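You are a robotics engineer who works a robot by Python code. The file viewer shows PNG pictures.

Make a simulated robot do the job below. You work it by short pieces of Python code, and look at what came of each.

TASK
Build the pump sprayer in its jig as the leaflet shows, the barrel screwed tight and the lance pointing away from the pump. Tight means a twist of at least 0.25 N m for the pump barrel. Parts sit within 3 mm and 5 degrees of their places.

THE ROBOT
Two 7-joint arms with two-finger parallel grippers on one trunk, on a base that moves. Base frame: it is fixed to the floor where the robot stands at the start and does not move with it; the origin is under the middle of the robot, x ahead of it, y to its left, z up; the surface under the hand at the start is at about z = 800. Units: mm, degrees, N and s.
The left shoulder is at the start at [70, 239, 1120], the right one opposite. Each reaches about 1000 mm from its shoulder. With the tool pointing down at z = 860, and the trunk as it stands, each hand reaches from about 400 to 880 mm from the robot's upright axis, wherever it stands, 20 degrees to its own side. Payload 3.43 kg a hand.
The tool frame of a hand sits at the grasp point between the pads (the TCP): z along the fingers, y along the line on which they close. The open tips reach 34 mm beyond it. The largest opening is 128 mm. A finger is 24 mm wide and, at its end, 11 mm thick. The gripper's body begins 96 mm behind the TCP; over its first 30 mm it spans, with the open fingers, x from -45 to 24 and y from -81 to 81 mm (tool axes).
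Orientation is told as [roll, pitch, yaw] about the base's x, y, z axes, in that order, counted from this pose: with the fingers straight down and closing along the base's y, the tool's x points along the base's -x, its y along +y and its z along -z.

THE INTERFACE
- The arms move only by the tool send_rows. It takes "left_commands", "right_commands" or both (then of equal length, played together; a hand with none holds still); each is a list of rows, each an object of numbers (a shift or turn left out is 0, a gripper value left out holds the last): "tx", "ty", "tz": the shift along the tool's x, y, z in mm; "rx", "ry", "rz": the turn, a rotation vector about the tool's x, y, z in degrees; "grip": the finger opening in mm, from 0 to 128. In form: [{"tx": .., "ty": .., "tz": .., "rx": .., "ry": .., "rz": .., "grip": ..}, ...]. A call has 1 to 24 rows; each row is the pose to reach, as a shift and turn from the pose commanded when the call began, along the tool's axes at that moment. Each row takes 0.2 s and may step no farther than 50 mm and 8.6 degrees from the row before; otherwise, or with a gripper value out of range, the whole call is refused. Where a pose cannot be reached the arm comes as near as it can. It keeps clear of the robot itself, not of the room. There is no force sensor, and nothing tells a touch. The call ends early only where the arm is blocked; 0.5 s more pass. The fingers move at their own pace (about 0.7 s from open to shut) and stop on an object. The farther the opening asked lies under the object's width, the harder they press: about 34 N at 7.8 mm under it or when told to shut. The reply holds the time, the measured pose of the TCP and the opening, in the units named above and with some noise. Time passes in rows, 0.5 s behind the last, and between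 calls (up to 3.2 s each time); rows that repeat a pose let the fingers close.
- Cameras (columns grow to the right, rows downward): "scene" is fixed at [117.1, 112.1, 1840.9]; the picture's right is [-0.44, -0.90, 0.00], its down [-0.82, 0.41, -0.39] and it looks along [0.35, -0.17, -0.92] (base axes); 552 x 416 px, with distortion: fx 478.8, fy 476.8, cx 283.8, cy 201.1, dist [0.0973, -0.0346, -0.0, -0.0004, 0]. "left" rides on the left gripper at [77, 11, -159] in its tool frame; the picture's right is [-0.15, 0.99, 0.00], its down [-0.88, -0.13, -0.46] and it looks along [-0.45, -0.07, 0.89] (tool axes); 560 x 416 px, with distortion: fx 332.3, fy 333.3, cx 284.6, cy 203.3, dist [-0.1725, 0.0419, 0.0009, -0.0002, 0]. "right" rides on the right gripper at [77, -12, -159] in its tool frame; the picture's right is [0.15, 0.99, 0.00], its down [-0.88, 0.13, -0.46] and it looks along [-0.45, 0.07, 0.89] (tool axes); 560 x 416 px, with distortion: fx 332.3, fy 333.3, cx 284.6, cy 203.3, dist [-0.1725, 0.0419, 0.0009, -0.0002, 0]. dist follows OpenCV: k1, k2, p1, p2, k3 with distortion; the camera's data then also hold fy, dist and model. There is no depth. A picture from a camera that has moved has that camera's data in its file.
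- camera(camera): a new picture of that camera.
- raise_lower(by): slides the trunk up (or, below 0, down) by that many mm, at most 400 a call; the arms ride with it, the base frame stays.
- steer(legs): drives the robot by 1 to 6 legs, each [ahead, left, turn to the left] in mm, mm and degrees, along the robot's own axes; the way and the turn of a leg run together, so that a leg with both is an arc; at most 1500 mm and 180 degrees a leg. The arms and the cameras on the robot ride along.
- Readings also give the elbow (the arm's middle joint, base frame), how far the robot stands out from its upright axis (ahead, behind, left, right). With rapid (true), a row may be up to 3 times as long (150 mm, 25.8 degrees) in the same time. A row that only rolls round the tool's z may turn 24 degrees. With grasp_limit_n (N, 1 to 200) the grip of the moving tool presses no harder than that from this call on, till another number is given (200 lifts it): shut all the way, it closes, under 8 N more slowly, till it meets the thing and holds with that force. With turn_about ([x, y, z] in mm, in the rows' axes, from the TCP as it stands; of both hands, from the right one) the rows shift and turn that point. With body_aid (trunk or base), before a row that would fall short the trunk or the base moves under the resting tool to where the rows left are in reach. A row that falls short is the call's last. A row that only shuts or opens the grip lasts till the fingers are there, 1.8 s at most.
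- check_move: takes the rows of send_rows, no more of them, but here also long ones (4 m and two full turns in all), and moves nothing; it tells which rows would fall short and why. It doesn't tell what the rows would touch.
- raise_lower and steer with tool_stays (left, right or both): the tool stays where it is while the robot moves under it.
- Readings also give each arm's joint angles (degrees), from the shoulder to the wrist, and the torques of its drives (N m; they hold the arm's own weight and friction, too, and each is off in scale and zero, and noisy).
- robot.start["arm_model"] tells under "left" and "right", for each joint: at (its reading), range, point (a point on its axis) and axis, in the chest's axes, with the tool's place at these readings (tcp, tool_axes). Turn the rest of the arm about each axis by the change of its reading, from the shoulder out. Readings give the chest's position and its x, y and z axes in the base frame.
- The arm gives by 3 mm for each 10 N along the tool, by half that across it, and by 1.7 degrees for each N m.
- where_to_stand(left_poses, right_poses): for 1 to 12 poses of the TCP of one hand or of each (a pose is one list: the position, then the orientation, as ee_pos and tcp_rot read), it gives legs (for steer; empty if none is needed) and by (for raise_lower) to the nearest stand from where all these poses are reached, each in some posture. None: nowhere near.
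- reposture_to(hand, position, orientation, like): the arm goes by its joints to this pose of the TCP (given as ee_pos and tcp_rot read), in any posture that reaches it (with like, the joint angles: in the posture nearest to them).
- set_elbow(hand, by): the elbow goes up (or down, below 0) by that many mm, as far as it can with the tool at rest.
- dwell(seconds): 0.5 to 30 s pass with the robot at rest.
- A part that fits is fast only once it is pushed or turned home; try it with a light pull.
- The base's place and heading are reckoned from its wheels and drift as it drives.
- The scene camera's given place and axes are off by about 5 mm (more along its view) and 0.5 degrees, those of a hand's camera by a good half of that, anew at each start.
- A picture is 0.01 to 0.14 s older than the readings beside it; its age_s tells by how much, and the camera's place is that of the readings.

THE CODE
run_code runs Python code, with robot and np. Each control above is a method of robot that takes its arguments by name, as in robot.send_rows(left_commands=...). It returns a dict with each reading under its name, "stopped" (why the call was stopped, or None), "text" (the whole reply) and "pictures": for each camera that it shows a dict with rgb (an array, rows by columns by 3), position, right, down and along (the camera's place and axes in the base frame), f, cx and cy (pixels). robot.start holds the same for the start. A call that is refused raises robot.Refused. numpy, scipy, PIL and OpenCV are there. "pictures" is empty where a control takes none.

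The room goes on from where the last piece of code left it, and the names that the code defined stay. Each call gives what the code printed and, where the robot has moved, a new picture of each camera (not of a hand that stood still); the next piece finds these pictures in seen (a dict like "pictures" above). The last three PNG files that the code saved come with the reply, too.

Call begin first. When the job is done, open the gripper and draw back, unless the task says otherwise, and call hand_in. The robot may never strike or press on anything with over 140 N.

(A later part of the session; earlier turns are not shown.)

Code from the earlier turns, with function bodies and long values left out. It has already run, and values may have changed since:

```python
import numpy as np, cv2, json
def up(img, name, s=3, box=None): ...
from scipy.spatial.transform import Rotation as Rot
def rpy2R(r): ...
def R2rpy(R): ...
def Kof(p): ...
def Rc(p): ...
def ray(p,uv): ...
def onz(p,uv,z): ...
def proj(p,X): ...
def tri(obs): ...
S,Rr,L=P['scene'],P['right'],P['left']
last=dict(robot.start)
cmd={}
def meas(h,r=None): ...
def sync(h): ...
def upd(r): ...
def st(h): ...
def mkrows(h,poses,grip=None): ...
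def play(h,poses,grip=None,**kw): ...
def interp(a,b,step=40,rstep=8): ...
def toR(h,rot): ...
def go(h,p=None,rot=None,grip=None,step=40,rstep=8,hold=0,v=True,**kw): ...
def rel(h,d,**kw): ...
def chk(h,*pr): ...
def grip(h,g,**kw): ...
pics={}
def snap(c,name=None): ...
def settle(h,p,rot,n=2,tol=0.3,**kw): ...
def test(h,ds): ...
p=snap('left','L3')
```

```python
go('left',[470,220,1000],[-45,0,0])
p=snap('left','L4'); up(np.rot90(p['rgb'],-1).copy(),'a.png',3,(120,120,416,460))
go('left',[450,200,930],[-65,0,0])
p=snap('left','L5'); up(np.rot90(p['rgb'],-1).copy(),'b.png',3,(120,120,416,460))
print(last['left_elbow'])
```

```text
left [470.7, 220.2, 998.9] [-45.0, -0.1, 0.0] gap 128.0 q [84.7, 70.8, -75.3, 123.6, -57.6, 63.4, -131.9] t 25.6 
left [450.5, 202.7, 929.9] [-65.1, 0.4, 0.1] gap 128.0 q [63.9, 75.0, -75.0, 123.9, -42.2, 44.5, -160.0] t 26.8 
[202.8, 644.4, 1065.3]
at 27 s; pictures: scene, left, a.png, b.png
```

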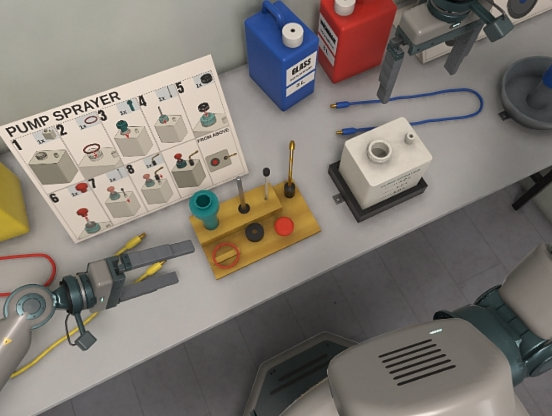

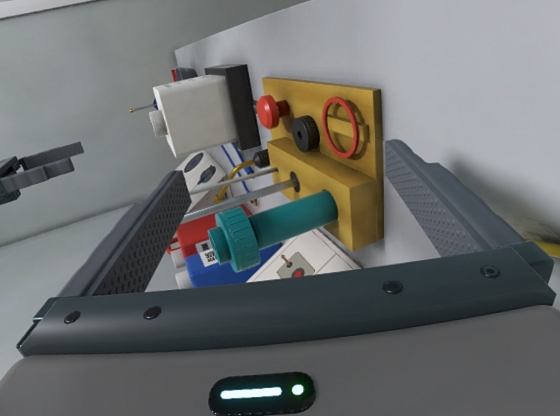

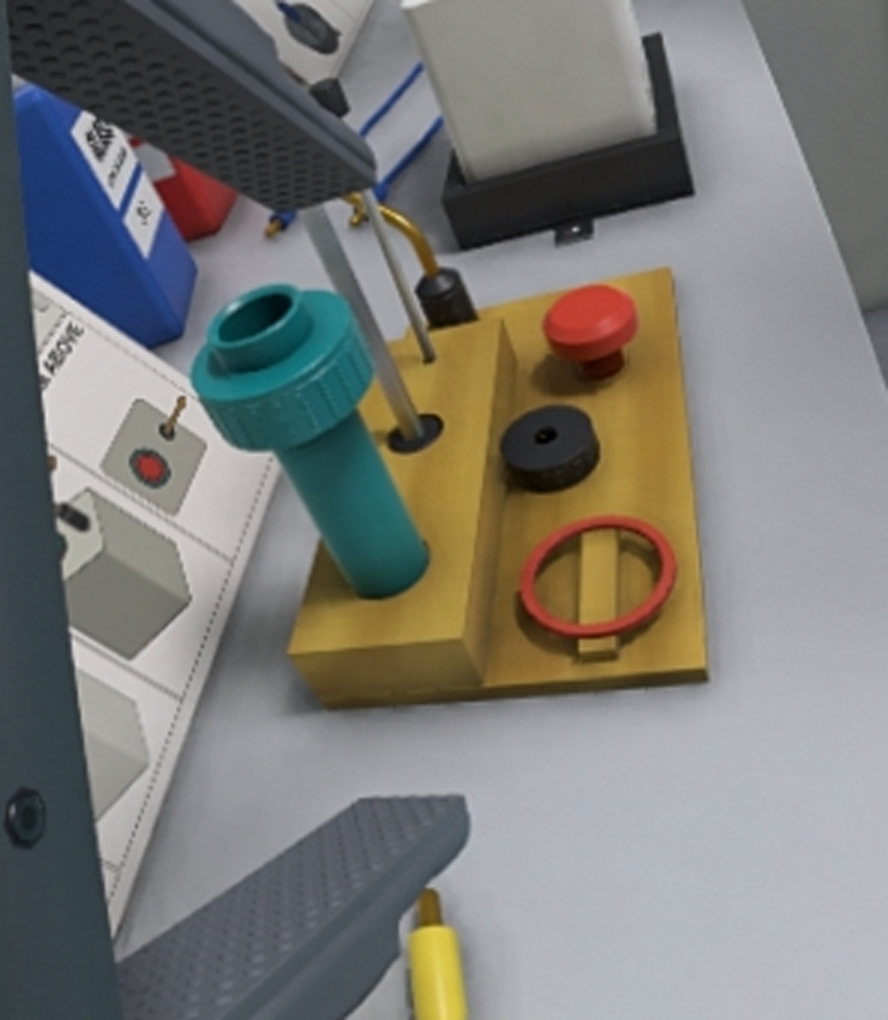

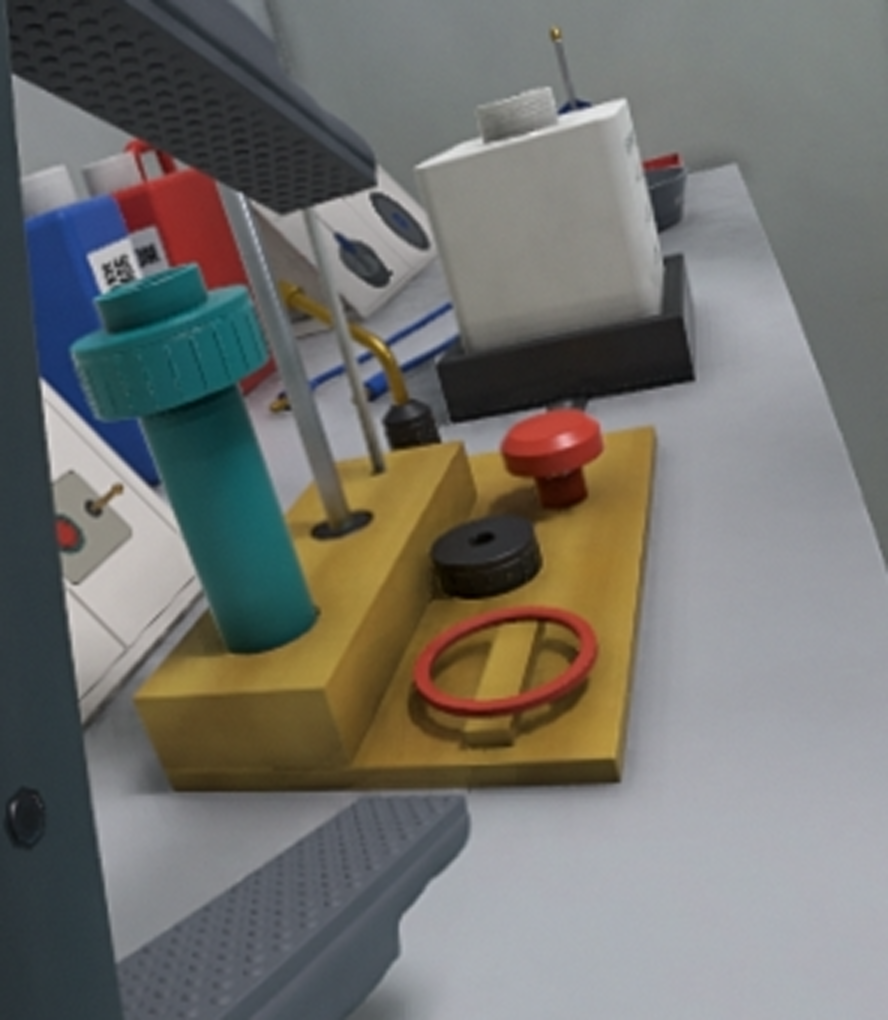

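```python
go('left',[450,330,1020],[-55,0,0])
p=snap('left','L6')
sync('right')
go('right',[500,-320,1050],[0,0,0]); p=snap('right','R1'); up(p['rgb'],'a.png',3,(60,0,500,280))
go('right',[480,-300,1050],[0,0,-70]); p=snap('right','R2'); up(p['rgb'],'b.png',3,(60,0,500,280))
go('right',[480,-320,1050],[0,0,70]); p=snap('right','R3'); up(p['rgb'],'c.png',3,(60,0,500,280))
print(last['right_elbow'])
```

```text
left [450.2, 330.9, 1018.6] [-55.1, 0.2, -0.1] gap 128.0 q [72.9, 84.6, -65.5, 114.7, -39.5, 70.7, -155.7] t 28.4 
right [498.5, -319.7, 1049.8] [0.0, 0.1, 0.1] gap 127.9 q [-30.1, 133.9, 35.5, 116.6, 122.8, -71.9, 45.9] t 30.2 
right [479.8, -299.3, 1049.2] [0.2, -0.2, -70.0] gap 127.9 q [-27.2, 136.7, 33.3, 120.5, 124.7, -68.2, 118.2] t 32.5 
right [480.4, -321.0, 1051.7] [0.0, 0.3, 69.9] gap 127.9 q [-41.1, 124.5, 55.0, 119.6, 115.9, -84.7, -15.4] t 36.5 
[255.3, -576.3, 1304.2]
at 37 s; pictures: scene, right, left, a.png, b.png, c.png
```

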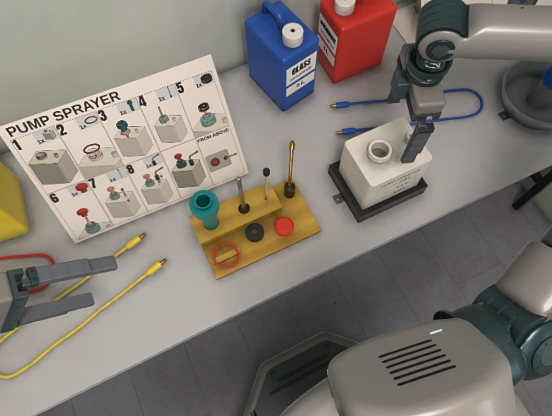

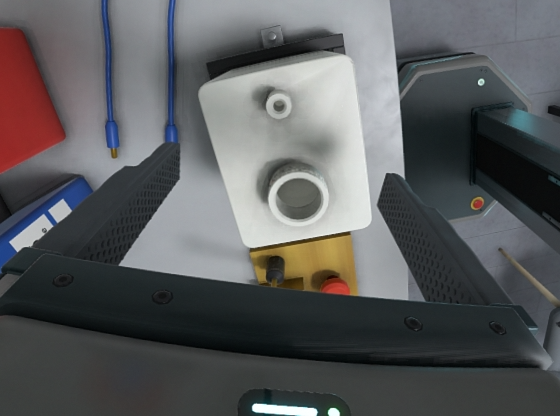

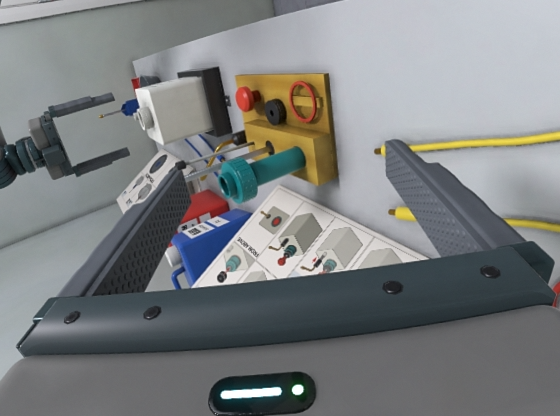

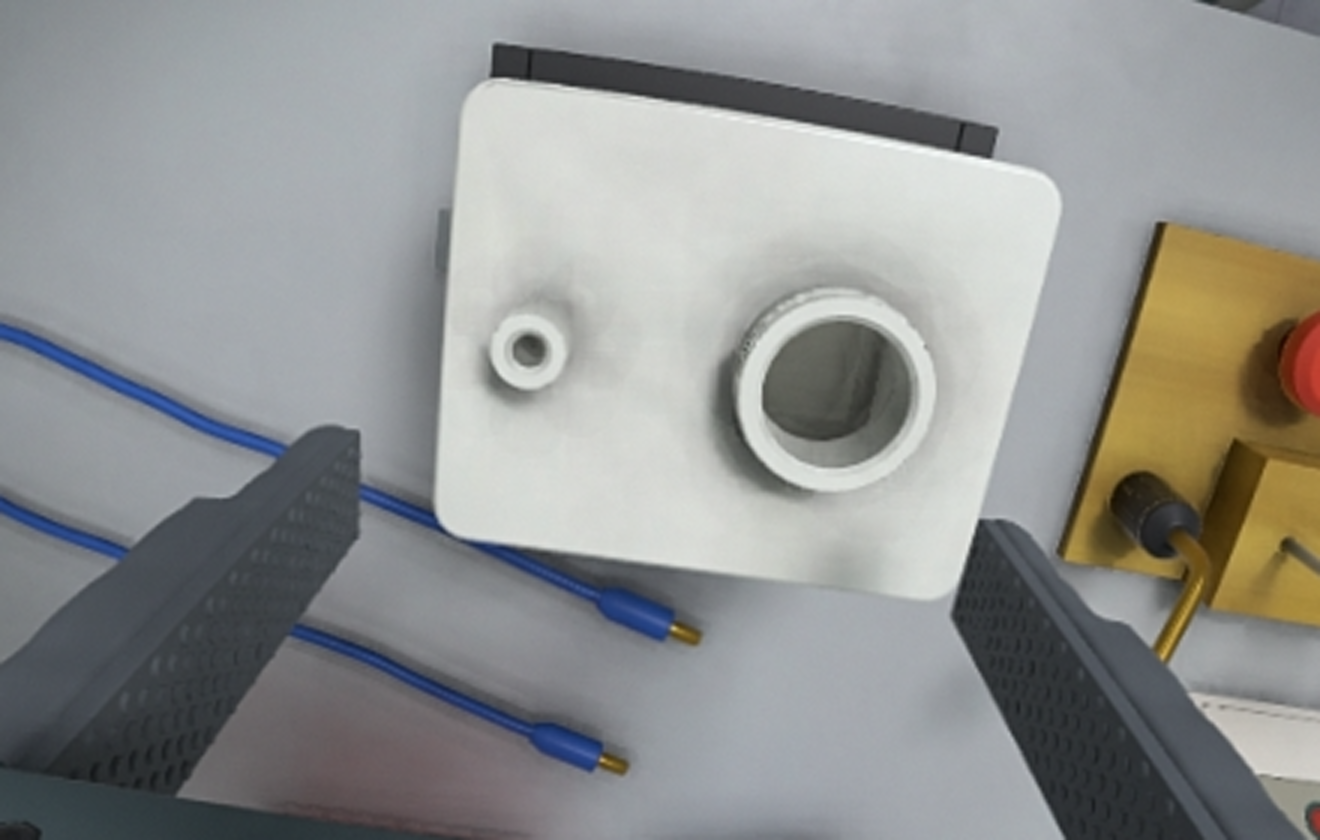

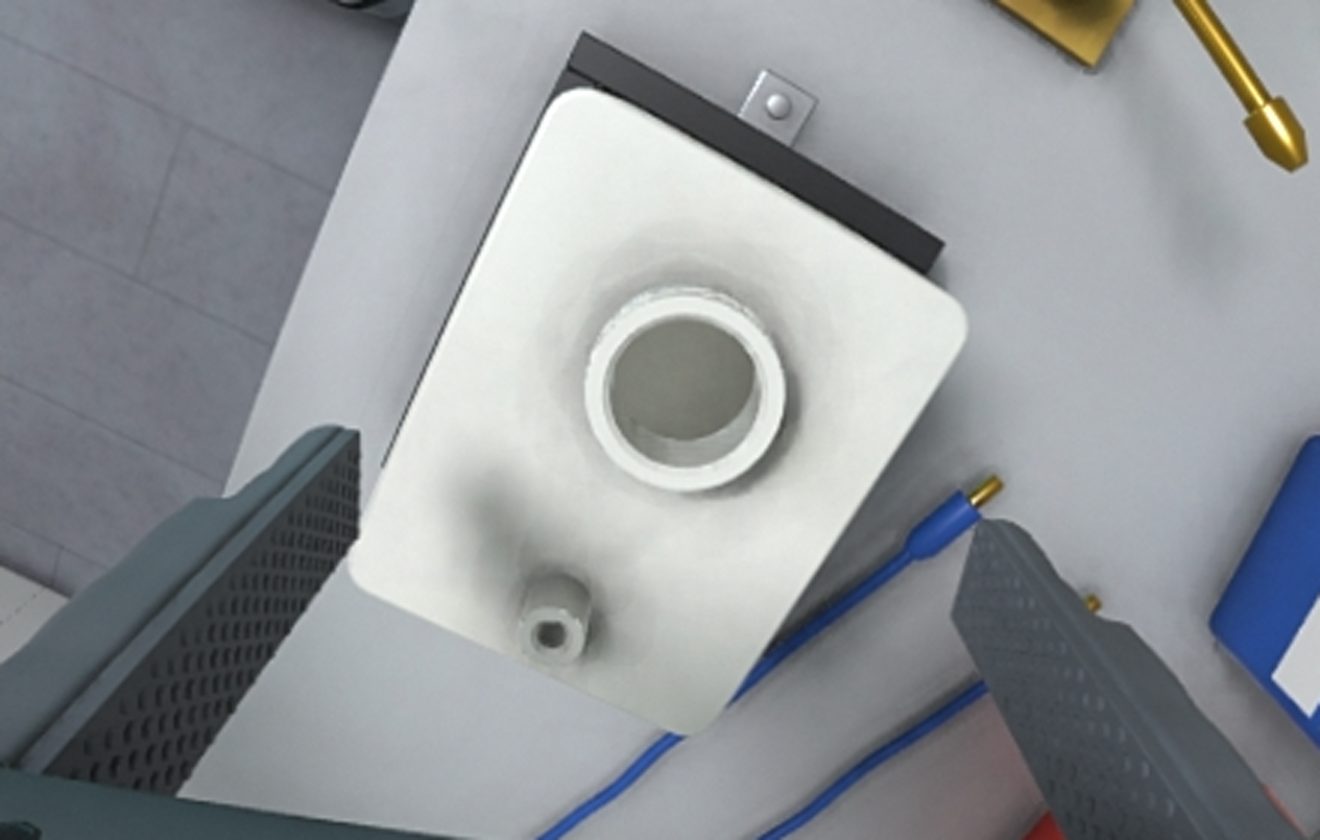

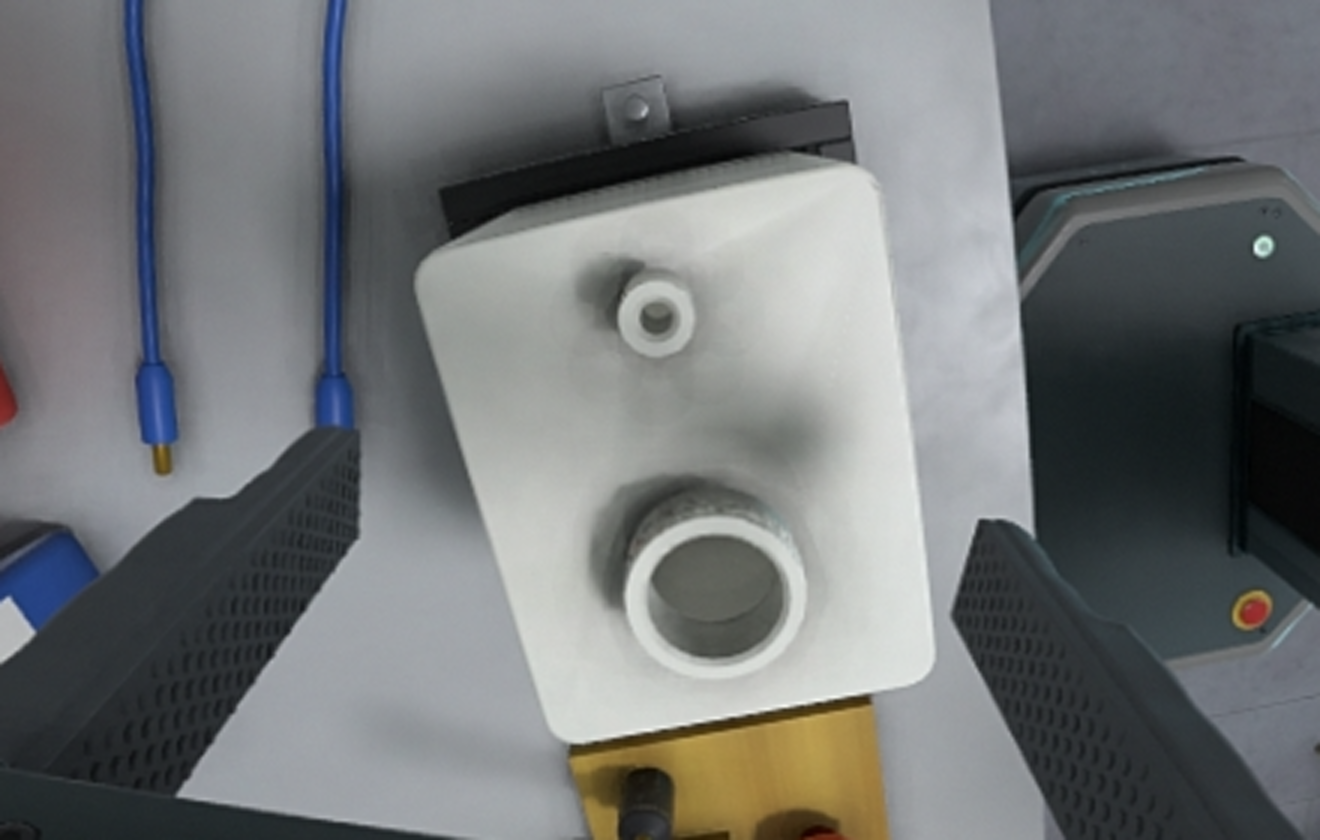

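```python
go('right',[480,-320,1060],[0,0,150]); p=snap('right','R4')
go('right',[480,-340,1060],[0,0,60]);
go('right',[490,-370,1060],[45,0,0]); p=snap('right','R5'); up(np.rot90(p['rgb'],1).copy(),'a.png',3,(0,100,300,460))
go('right',[520,-200,1100],[0,0,0]); p=snap('right','R6')
go('right',[540,20,1060],[0,0,0]); p=snap('right','R7'); up(p['rgb'],'b.png',3,(60,0,500,280))
go('right',[500,20,1060],[0,0,90]); p=snap('right','R8'); up(p['rgb'],'c.png',3,(60,0,500,280))
print(last['right_elbow'])
```

```text
right [479.7, -319.7, 1062.0] [-0.2, 0.1, 149.8] gap 127.9 q [-48.0, 122.0, 66.0, 119.3, 114.4, -90.7, -92.9] t 39.2 
right [479.9, -340.8, 1060.1] [0.2, 0.1, 60.1] gap 127.9 q [-39.4, 122.5, 54.2, 118.2, 116.2, -86.7, -8.5] t 42.1 
right [489.8, -369.4, 1061.3] [45.1, 0.2, 0.0] gap 127.9 q [-41.5, 103.7, 49.2, 104.8, 143.1, -75.5, 21.1] t 45.3 
right [517.5, -199.7, 1100.3] [-0.2, 0.2, -0.2] gap 127.9 q [-38.8, 144.7, 54.4, 109.9, 127.7, -77.7, 57.4] t 47.0 
right [528.1, -133.8, 1088.7] [0.1, 0.2, -0.1] gap 127.9 q [-62.0, 146.6, 85.4, 107.6, 115.5, -93.4, 74.1] t 48.7 
right [485.0, -135.0, 1088.3] [-0.3, 0.1, 89.8] gap 127.9 q [-54.7, 145.3, 78.9, 115.0, 119.7, -87.1, -13.3] t 51.7 
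[377.5, -459.5, 1324.1]
at 52 s; pictures: scene, right, a.png, b.png, c.png
```

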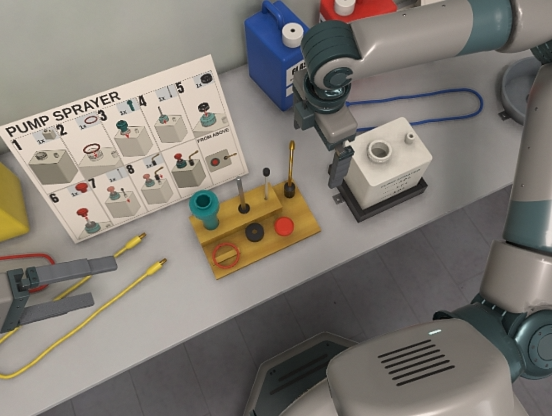

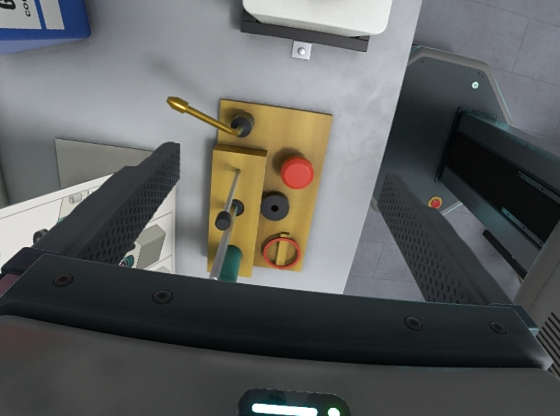

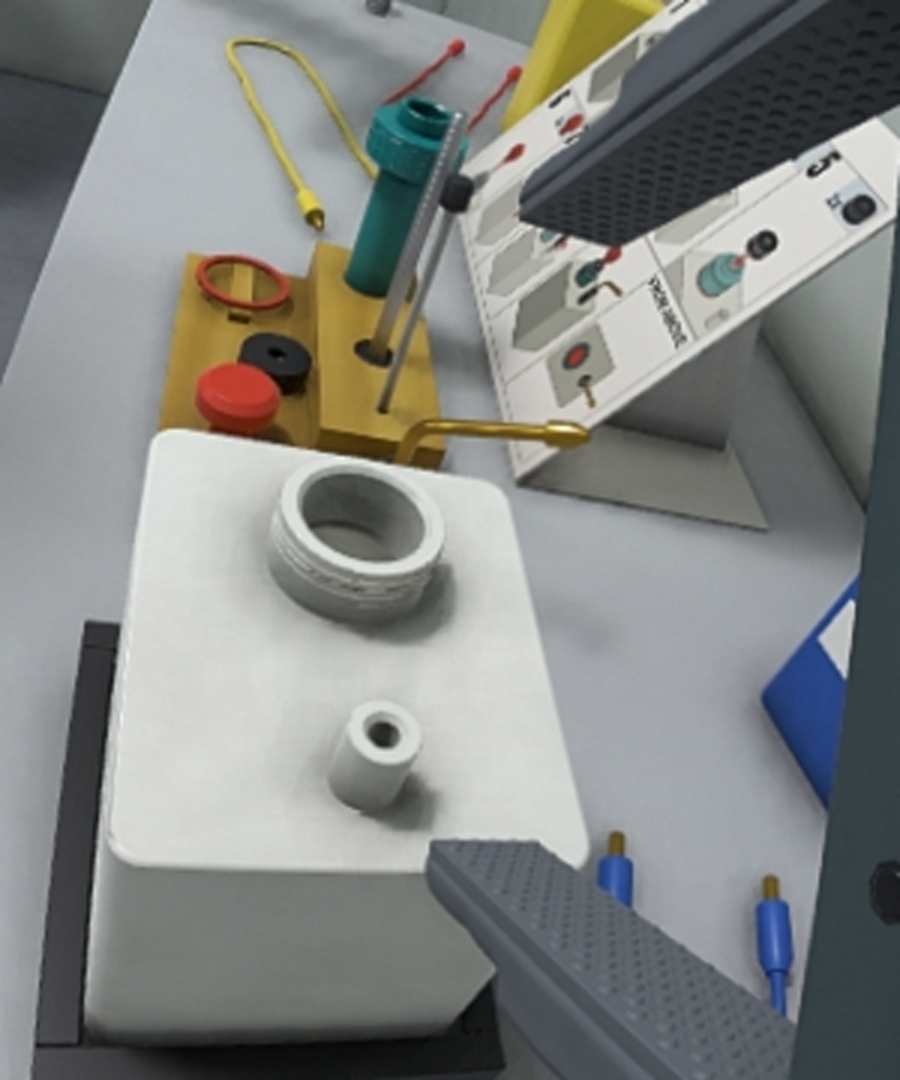

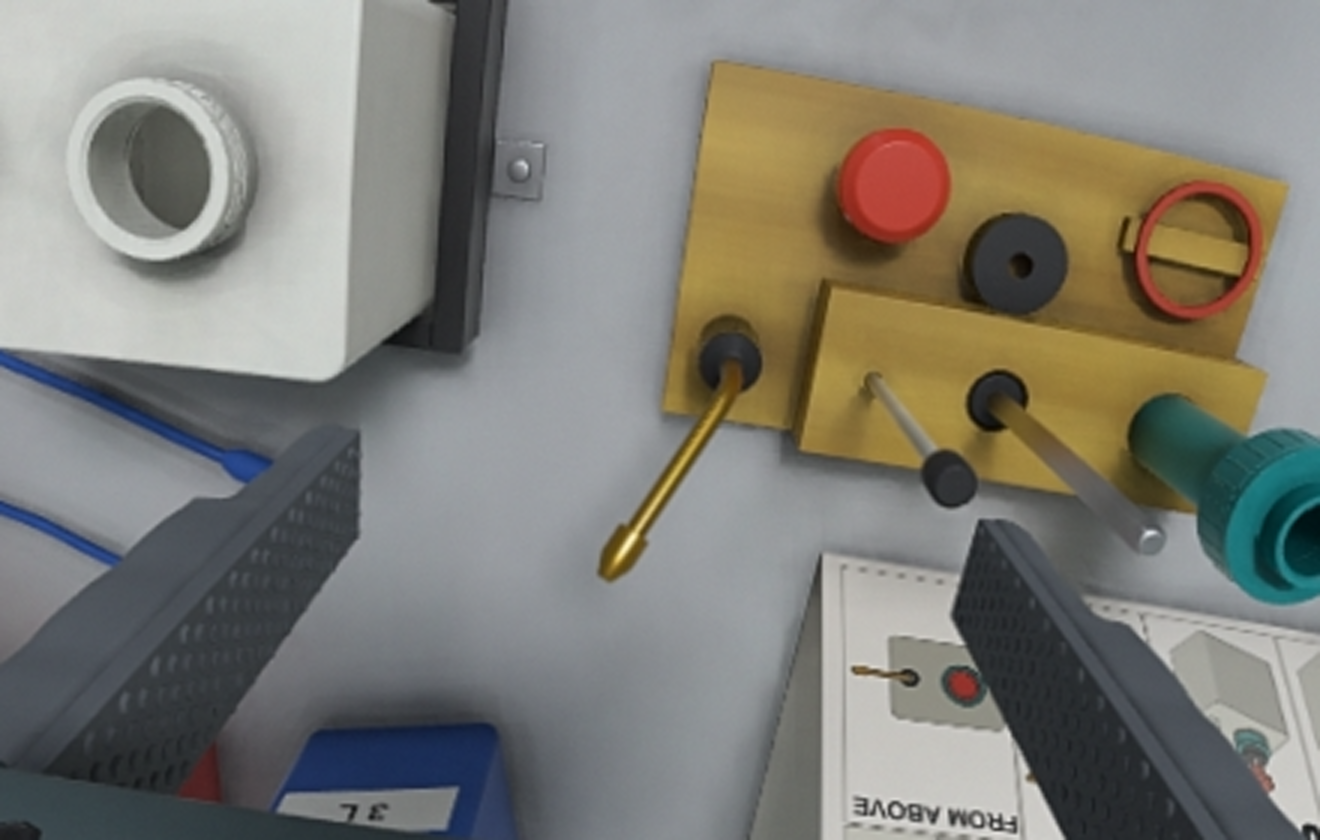

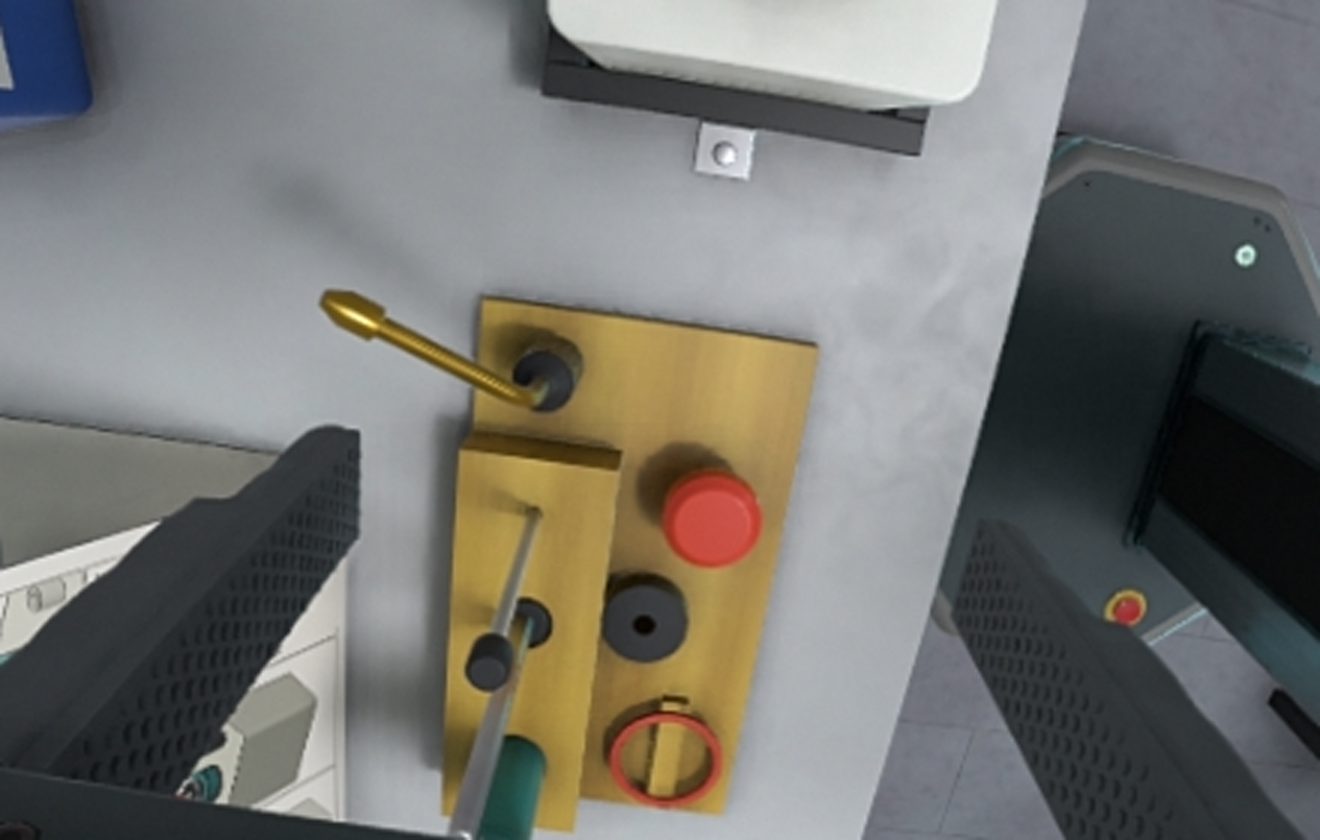

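```python
print(last['text'][:600])
sync('right')
AM=robot.start['arm_model']
def fk(h,q,chest=None):
    m=AM[h]; R=np.eye(3); t=np.zeros(3); pts=[];axs=[]
    for i in range(7):
        a=np.array(m['axis'][i]); a=a/np.linalg.norm(a); pt=np.array(m['point'][i])
        pts.append(R@pt+t); axs.append(R@a)
        Ri=Rot.from_rotvec(a*np.radians(q[i]-m['at'][i])).as_matrix()
        t=R@(pt-Ri@pt)+t; R=R@Ri
    p=R@np.array(m['tcp'])+t; Q=R@np.array(m['tool_axes']).T
    c=np.array(last['chest position'] if chest is None else chest); C=np.array(last['chest axes']).T
    return C@p+c, C@Q, [C@x+c for x in pts],[C@x for x in axs]
for h in('left','right'):
    p,Q,_,_=fk(h,last[h+'_joint angles']); print(p,R2rpy(Q),last[h+'_ee_pos'],last[h+'_tcp_rot'])
from scipy.optimize import least_squares
def ik(h,p,Q,q0,chest=None,w=0.02):
    rg=np.array(AM[h]['range']); mid=rg.mean(1); half=(rg[:,1]-rg[:,0])/2
    def f(q):
        pp,QQ,_,_=fk(h,q,chest)
        return np.r_[pp-p,300*Rot.from_matrix(QQ.T@Q).as_rotvec(), w*30*((q-mid)/half)[:6]**3]
    s=least_squares(f,np.clip(q0,rg[:,0]+.1,rg[:,1]-.1),bounds=(rg[:,0],rg[:,1]),max_nfev=60)
    return s.x,np.linalg.norm(s.fun[:6])
for cy in (0,150):
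  for cz in (1120,1250,1350):
    for q0 in ([-30,134,35,116,122,-72,46],[105,30,80,102,74,98,0],[105,30,80,102,-100,-98,0]):
        out=[]
        for p in ([457,91,840],[538,87,1080],[475,-282,970],[475,-282,1160]):
            q,e=ik('right',np.array(p,float),rpy2R([0,0,0]),np.array(q0,float),[3.6,cy,cz]); out.append((q.round().astype(int).tolist(),round(e)))
        print(cy,cz,out)
```

```text
taken
[ 445.18  333.16 1021.06] [-55.09  -0.23  -0.05] [449.6, 332.0, 1019.9] [-55.1, 0.0, 0.0]
[ 481.68 -134.3  1091.21] [-0.42  0.18 89.97] [485.0, -135.0, 1088.3] [-0.3, 0.1, 89.8]
0 1120 [([-66, 147, 62, 131, 94, -48, 93], 193), ([-66, 147, 88, 115, 111, -72, 82], 165), ([-43, 132, 43, 125, 111, -67, 61], 0), ([-31, 134, 54, 111, 129, -89, 52], 0)]
0 1120 [([90, -23, 147, 26, 51, 97, 172], 293), ([120, -23, 147, 32, 51, 111, 172], 225), ([143, -23, 147, 125, 56, 48, 118], 14), ([115, -23, 78, 100, 62, 115, 96], 109)]
0 1120 [([82, -23, 147, 2, -136, -106, 23], 253), ([109, -23, 147, 2, -129, -115, 27], 172), ([143, -23, 147, 125, -124, -48, -62], 14), ([162, -23, 147, 111, -149, -69, -41], 3)]
0 1250 [([-66, 147, 48, 132, 83, -36, 95], 249), ([-66, 147, 73, 120, 104, -59, 83], 172), ([-56, 136, 35, 127, 94, -53, 70], 0), ([-39, 132, 47, 122, 117, -74, 58], 0)]
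0 1250 [([76, -23, 147, 23, 51, 82, 172], 263), ([105, -23, 147, 30, 51, 102, 172], 239), ([125, -23, 147, 126, 81, 42, 98], 15), ([94, -23, 71, 116, 76, 115, 84], 114)]
0 1250 [([69, -23, 147, 2, -142, -92, 21], 226), ([96, -23, 147, 2, -134, -112, 24], 190), ([125, -23, 147, 126, -99, -42, -82], 15), ([150, -23, 147, 122, -134, -53, -54], 13)]
0 1350 [([-66, 147, 39, 132, 75, -29, 97], 306), ([-66, 147, 62, 123, 97, -48, 85], 196), ([-66, 143, 27, 122, 81, -40, 79], 0), ([-47, 133, 41, 127, 106, -63, 63], 0)]
0 1350 [([66, -23, 147, 22, 50, 69, 172], 227), ([94, -23, 147, 28, 51, 93, 172], 235), ([111, -23, 147, 122, 98, 41, 88], 13), ([138, -23, 147, 126, 63, 45, 112], 15)]
0 1350 [([59, -23, 147, 2, -147, -79, 21], 191), ([85, -23, 147, 2, -138, -103, 23], 190), ([111, -23, 147, 122, -82, -41, -92], 13), ([138, -23, 147, 126, -117, -45, -68], 15)]
150 1120 [([-66, 147, 57, 130, 93, -54, 91], 77), ([-66, 147, 88, 110, 112, -88, 77], 51), ([-29, 119, 24, 118, 110, -72, 38], 0), ([-17, 125, 32, 104, 126, -92, 30], 0)]
150 1120 [([122, -23, 147, 125, 84, 62, 97], 192), ([139, -23, 147, 83, 47, 88, 151], 158), ([92, -23, 78, 118, 83, 101, 84], 0), ([120, -22, 85, 104, 58, 99, 95], 0)]
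150 1120 [([122, -23, 147, 125, -96, -62, -83], 192), ([139, -23, 147, 83, -133, -88, -29], 158), ([127, -17, 121, 118, -117, -60, -83], 0), ([115, -22, 78, 104, -119, -103, -88], 0)]
150 1250 [([-66, 147, 39, 131, 79, -38, 93], 142), ([-66, 147, 71, 116, 105, -70, 78], 57), ([-44, 121, 19, 119, 98, -55, 43], 0), ([-23, 120, 27, 115, 115, -79, 36], 0)]
150 1250 [([103, -23, 147, 111, 94, 59, 97], 187), ([129, -23, 147, 94, 57, 74, 137], 171), ([114, -14, 127, 119, 82, 53, 86], 0), ([100, -23, 78, 115, 75, 100, 86], 0)]
150 1250 [([103, -23, 147, 111, -86, -59, -83], 187), ([129, -23, 147, 94, -123, -74, -43], 171), ([115, -13, 128, 119, -99, -51, -94], 0), ([131, -19, 116, 115, -123, -67, -80], 0)]
150 1350 [([-66, 147, 29, 130, 71, -29, 96], 208), ([-66, 147, 57, 120, 98, -55, 79], 83), ([-58, 127, 17, 115, 89, -40, 50], 0), ([-33, 119, 22, 119, 106, -67, 39], 0)]
150 1350 [([88, -23, 147, 94, 94, 53, 107], 172), ([117, -23, 147, 94, 65, 67, 131], 171), ([101, -13, 129, 115, 95, 52, 80], 0), ([86, -23, 78, 119, 88, 101, 84], 0)]
150 1350 [([88, -23, 147, 94, -86, -53, -73], 172), ([117, -23, 147, 94, -115, -67, -49], 171), ([102, -13, 130, 115, -85, -51, -100], 0), ([124, -16, 124, 119, -112, -56, -86], 0)]
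at 52 s; pictures: none, as the robot has not moved
```

```python
tg=[([457,91,845],[0,0,90]),([538,87,1080],[0,0,0]),([475,-282,970],[0,0,0]),([475,-282,1170],[0,0,0]),([477,-360,990],[0,0,0]),([477,-360,1170],[0,0,0])]
for cx,cy in ((0,-400),(0,-500),(-80,-400),(-80,-500)):
  for cz in (1120,1220):
    for q0 in ([105,30,-80,102,-74,98,-90],[-30,134,-35,116,-122,72,-46]):
        out=[]
        for p,r in tg:
            q,e=ik('left',np.array(p,float),rpy2R(r),np.array(q0,float),[cx,cy,cz]); out.append(str(q[:6].round().astype(int).tolist()).replace(' ','')+('' if e<2 else '!%d'%e))
        print(cx,cy,cz,*out)
up(seen['scene']['rgb'],'a.png',2)
```

```text
0 -400 1120 [78,81,-83,116,-94,87] [125,66,-107,95,-75,104] [111,33,-101,122,-75,81] [132,31,-99,107,-52,93] [113,22,-101,116,-71,80] [128,21,-95,101,-53,92]
0 -400 1120 [-35,116,10,116,-81,57] [-25,129,23,95,-56,80] [-66,147,75,122,-74,78] [-55,147,90,108,-56,97]!9 [-66,147,79,123,-72,75]!59 [-55,147,90,111,-56,89]!68
0 -400 1220 [61,78,-78,113,-102,76] [110,70,-101,101,-82,96] [98,33,-103,124,-89,79] [122,33,-100,116,-62,86] [101,22,-103,118,-84,78] [121,22,-99,111,-62,84]
0 -400 1220 [-52,120,11,113,-88,42] [-32,127,18,101,-61,67] [-66,147,58,126,-83,62]!25 [-60,147,83,116,-63,88] [-66,147,65,126,-81,61]!78 [-66,147,90,118,-66,85]!58
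0 -500 1120 [68,86,-73,104,-93,86] [125,69,-107,83,-80,107] [111,48,-102,125,-76,85] [133,43,-102,110,-54,97] [113,36,-101,122,-73,83] [130,34,-97,107,-54,95]
0 -500 1120 [-27,110,2,104,-77,61] [-29,120,29,83,-64,90] [-49,139,51,125,-69,66] [-34,141,60,110,-48,87] [-55,147,63,122,-67,71] [-45,147,76,107,-51,91]
0 -500 1220 [54,83,-71,101,-98,74] [109,74,-99,89,-85,99] [97,48,-101,127,-90,82] [123,46,-101,119,-64,90] [101,36,-103,124,-86,80] [122,36,-100,117,-63,87]
0 -500 1220 [-47,114,5,101,-78,45] [-31,121,16,89,-63,73] [-58,142,45,127,-82,57] [-40,139,56,119,-57,76] [-66,147,61,125,-81,66]!3 [-48,147,66,117,-58,77]
-80 -400 1120 [87,71,-92,102,-92,85] [121,56,-109,79,-75,100] [109,31,-103,107,-75,83] [128,27,-102,93,-56,95] [111,20,-102,101,-71,82] [125,18,-98,87,-57,95]
-80 -400 1120 [-47,125,19,102,-71,54] [-40,133,34,79,-56,83] [-66,147,71,110,-73,77]!19 [-59,147,90,98,-62,99]!32 [-66,147,76,113,-72,73]!75 [-59,147,90,103,-62,90]!87
-80 -400 1220 [71,69,-87,99,-99,77] [109,60,-104,85,-81,93] [98,31,-103,109,-86,80] [120,29,-103,102,-64,87] [100,21,-103,103,-83,79] [119,20,-102,97,-63,86]
-80 -400 1220 [-60,129,17,99,-73,41] [-46,131,30,85,-59,72] [-66,147,57,115,-79,60]!43 [-66,147,86,105,-68,92]!17 [-66,147,63,117,-78,59]!93 [-66,147,86,109,-69,84]!74
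-80 -500 1120 [84,75,-89,90,-92,86] [107,59,-85,67,-90,111]!4 [109,43,-103,110,-77,86] [131,37,-106,95,-58,97] [111,33,-103,107,-73,84] [130,29,-105,93,-56,94]
-80 -500 1120 [-45,121,13,90,-65,56] [-66,121,82,67,-84,106]!5 [-54,143,52,110,-67,69] [-41,145,60,95,-51,90] [-66,147,74,107,-72,81]!2 [-60,147,90,96,-63,101]!18
-80 -500 1220 [70,73,-85,87,-95,75] [108,63,-103,72,-83,95] [97,44,-102,112,-88,82] [121,41,-105,105,-66,91] [100,34,-103,109,-84,81] [120,32,-104,102,-65,88]
-80 -500 1220 [-61,122,16,87,-65,45] [-64,119,64,72,-78,90] [-62,145,47,112,-76,59] [-47,143,57,105,-58,79] [-66,147,59,112,-77,65]!22 [-66,147,85,103,-69,94]!2
at 52 s; pictures: a.png
```

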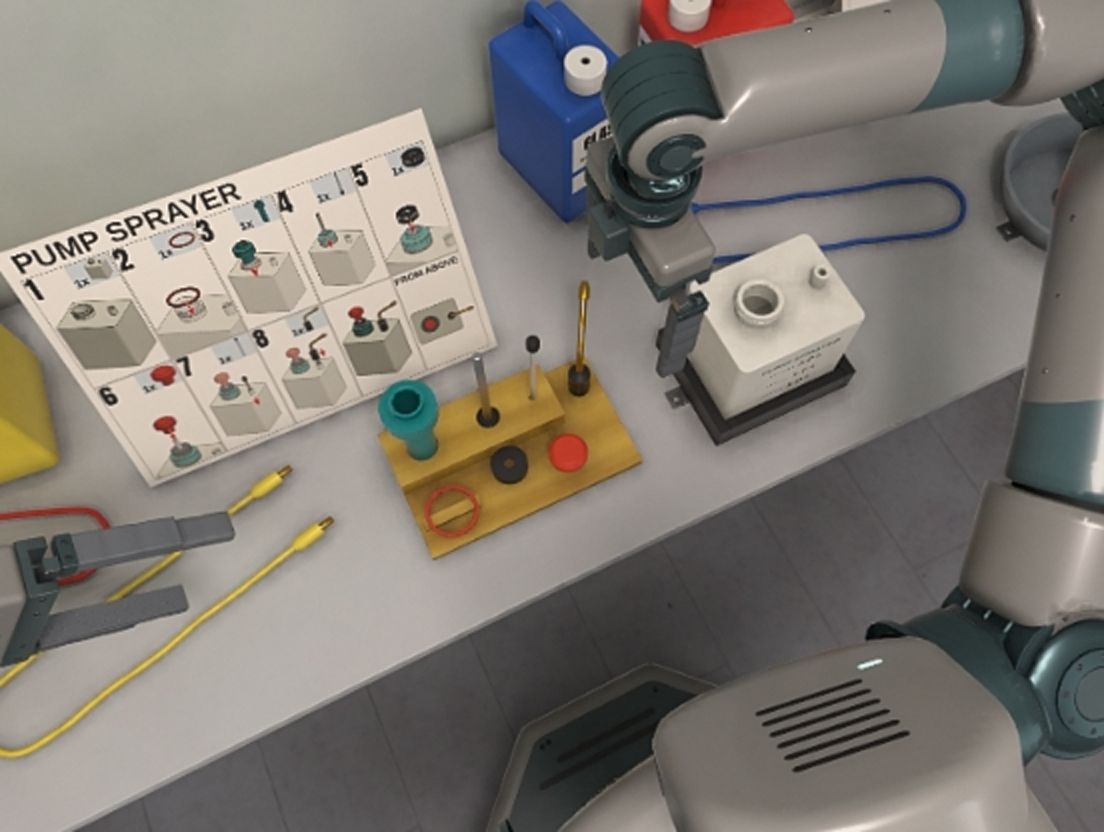

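```python
print(onz(S,(520,205),0),onz(S,(550,185),0),onz(S,(290,333),200))
go('right',[480,-400,1180],[0,0,-10])
go('right',[440,-450,1180],[0,15,-100])
p=snap('right','floor'); up(p['rgb'],'a.png',2)
up(pics['R2']['rgb'],'b.png',2)
```

```text
[  383.04 -1095.48     0.  ] [  403.43 -1258.12     0.  ] [311.42  -6.73 200.  ]
right [482.7, -398.9, 1180.1] [0.1, 0.3, -10.0] gap 127.9 q [-32.5, 121.6, 59.7, 103.0, 122.0, -103.9, 50.7] t 55.5 
right [441.5, -450.5, 1179.5] [-0.2, 15.2, -99.8] gap 127.9 q [-16.4, 110.6, 44.6, 102.6, 128.9, -100.6, 131.3] t 58.5
at 59 s; pictures: scene, right, a.png, b.png
```

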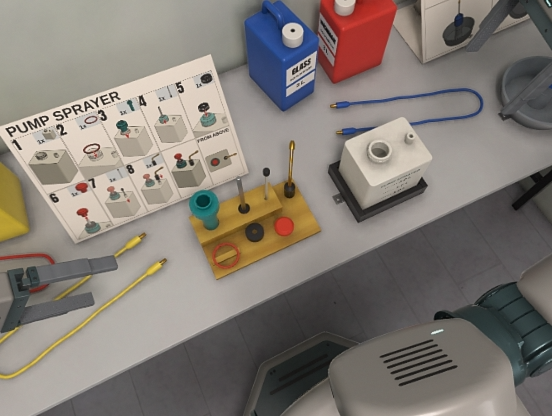

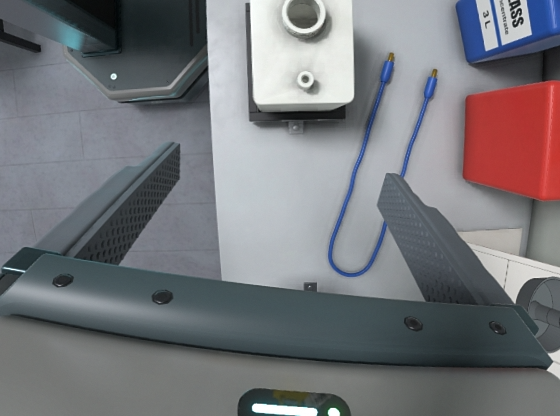

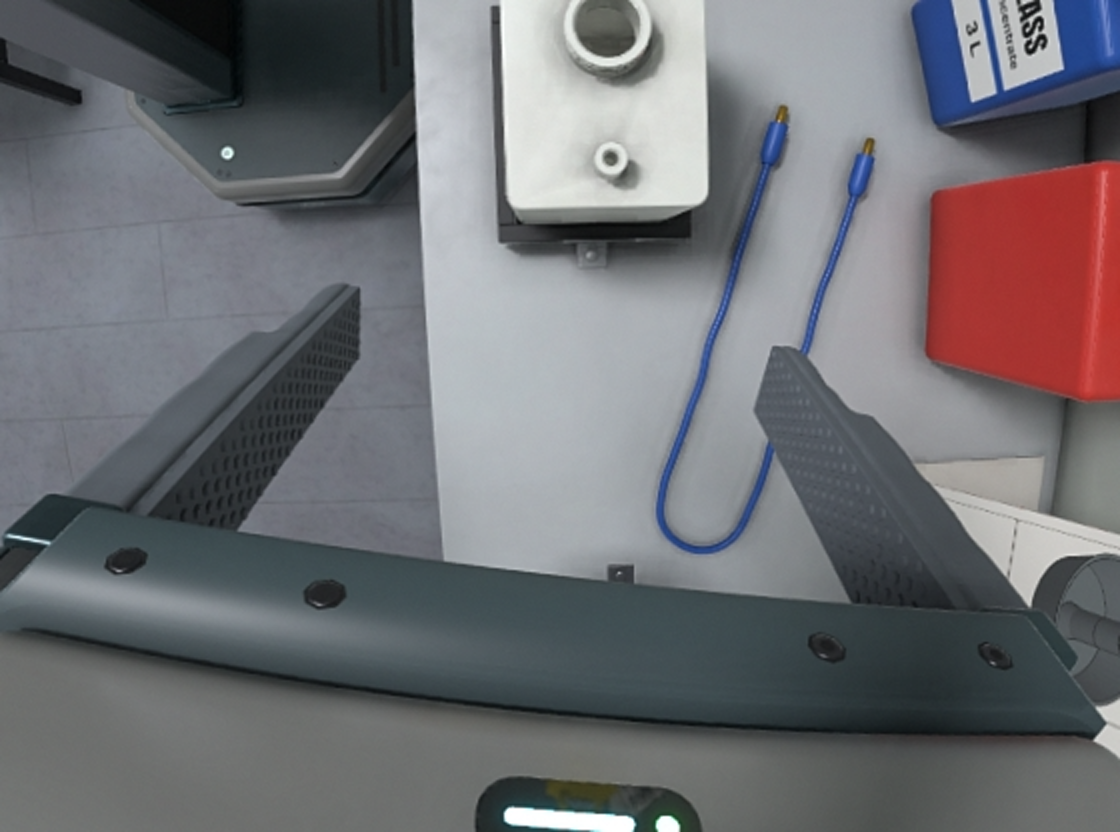

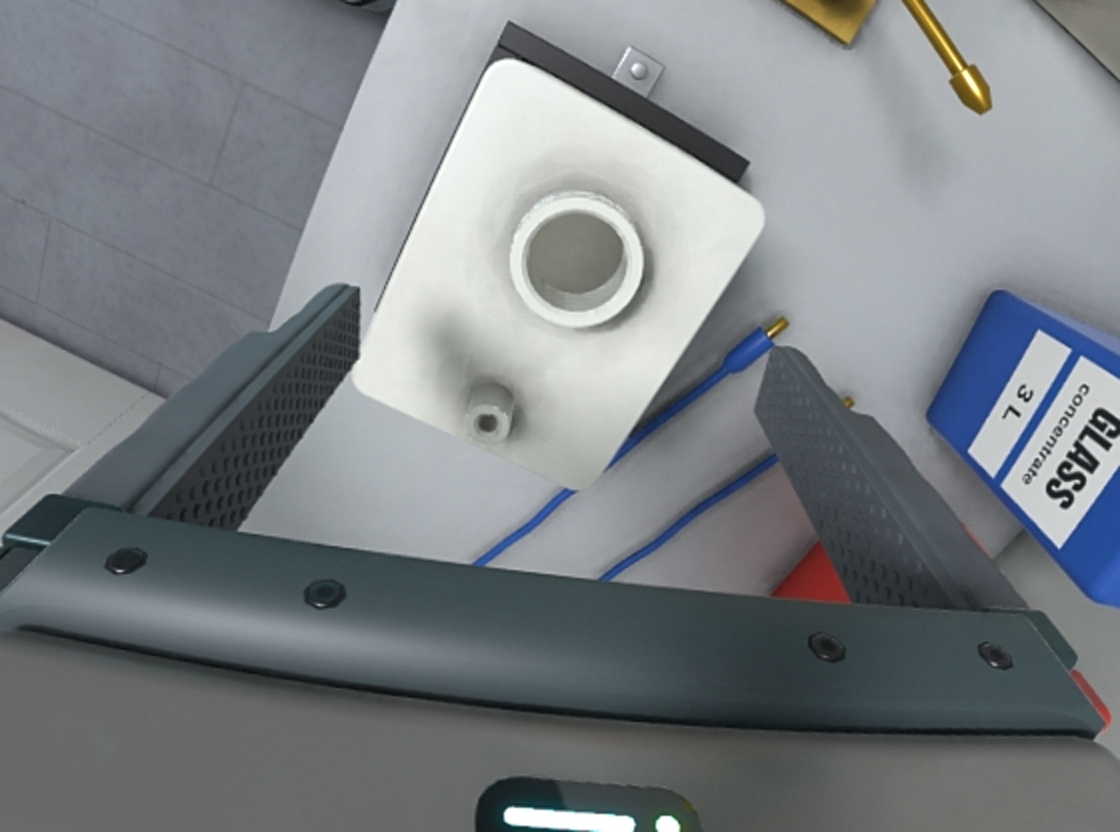

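```python
print('wall',onz(pics['R2'],(0,160),0),onz(pics['R2'],(80,200),0))
print('spindle',tri([(pics['L5'],(131,110)),(pics['L6'],(100,115))]))
for y in (-700,-750,-800):
    o,d=ray(pics['L5'],(131,110)); print(o+d*(y-o[1])/d[1])
print('bolt of other jig',onz(pics['floor'],(310,287),795))
go('right',[440,-450,1220],[0,0,0])
go('left',[470,300,1120],[0,0,0])
print(last['stands out'],last['right_elbow'],last['left_elbow'])
```

```text
wall [ -451.96 -1181.59     0.  ] [  -51.46 -1188.58     0.  ]
spindle (array([ 495.49, -808.65, 1020.09]), [0.27, 0.27])
[ 484.14 -700.   1016.9 ]
[ 489.49 -750.   1018.36]
[ 494.83 -800.   1019.81]
bolt of other jig [ 496.07 -692.95  795.  ]
right [440.9, -448.7, 1220.5] [0.1, 0.3, -0.1] gap 127.9 q [-13.4, 122.0, 40.4, 100.7, 126.5, -104.9, 30.9] t 61.7 
left [468.5, 301.0, 1118.9] [-0.1, 0.2, -0.2] gap 128.0 q [110.0, 55.5, -75.7, 116.6, -64.6, 111.3, -112.8] t 63.7 
[521.0, 299.0, 652.0, 677.0] [150.4, -590.8, 1355.5] [318.0, 575.2, 1221.5]
at 64 s; pictures: scene, right, left
```

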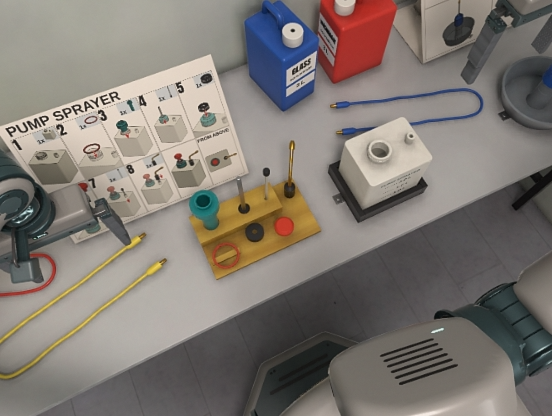

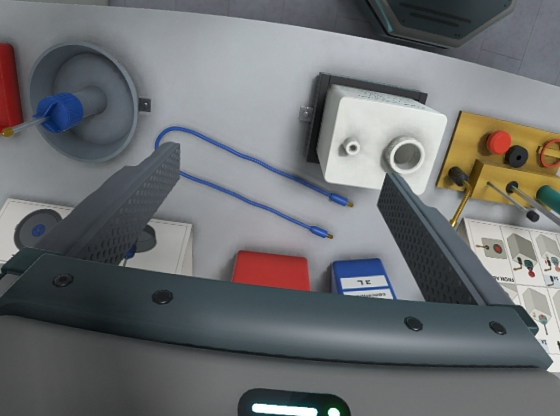

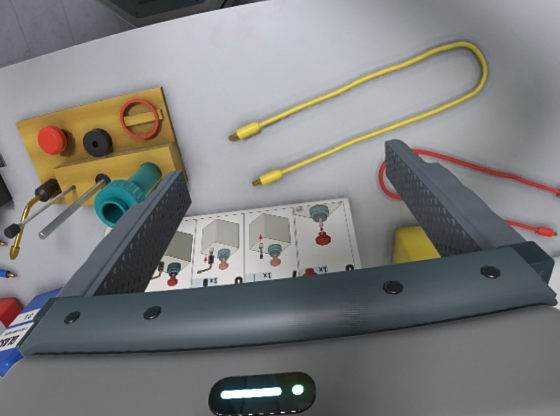

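```python
for p,r in tg:
    q,e=ik('left',np.array(p,float),rpy2R(r),np.array([105,30,-80,102,-74,98,-90.]),[0,-300,1120]); print(q.round(),round(e,1))
r=upd(robot.steer(legs=[[-20,-300,0]])); print(r['text'])
sync('left');sync('right')
```

```text
[ 86.  72. -92. 125. -94.  86. -37.] 0.0
[ 124.   59. -106.  103.  -70.   99. -137.] 0.0
[ 111.   19. -101.  115.  -73.   79.  -88.] 0.0
[ 129.   18.  -96.  100.  -52.   91. -100.] 0.0
[112.   9. -99. 106. -70.  79. -87.] 0.0
[129.   8. -96.  92. -51.  89. -99.] 0.0
time_s: 66.2
left_ee_pos: [446.7, 8.8, 1119.8]
left_tcp_rot: [-0.1, 0.1, 0.2]
left_finger_gap: 128.0
left_joint angles: [109.9, 55.6, -75.6, 116.5, -64.6, 111.3, -113.0]
left_joint torques: [16.23, -5.18, 4.41, -3.8, 0.26, 0.0, 0.11]
left_elbow: [297.4, 283.2, 1221.4]
right_ee_pos: [426.2, -742.3, 1219.0]
right_tcp_rot: [0.0, 0.2, 0.4]
right_finger_gap: 127.9
right_joint angles: [-12.7, 122.2, 39.3, 101.0, 126.7, -104.3, 30.8]
right_joint torques: [9.8, 17.33, 5.47, -3.29, -0.2, 0.2, -0.01]
right_elbow: [133.4, -885.6, 1356.2]
trunk travel left (down, up): [-601.0, 339.0]
robot x, y, heading: [-19.1, -296.8, 0.4]
stands out: [521.0, 299.0, 651.0, 678.0]
chest position: [-15.9, -296.9, 1121.9]
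chest axes: [[1.0, 0.0081, -0.0028], [-0.0081, 1.0, 0.0009], [0.0028, -0.0009, 1.0]]
at 66 s; pictures: scene, right, left
```

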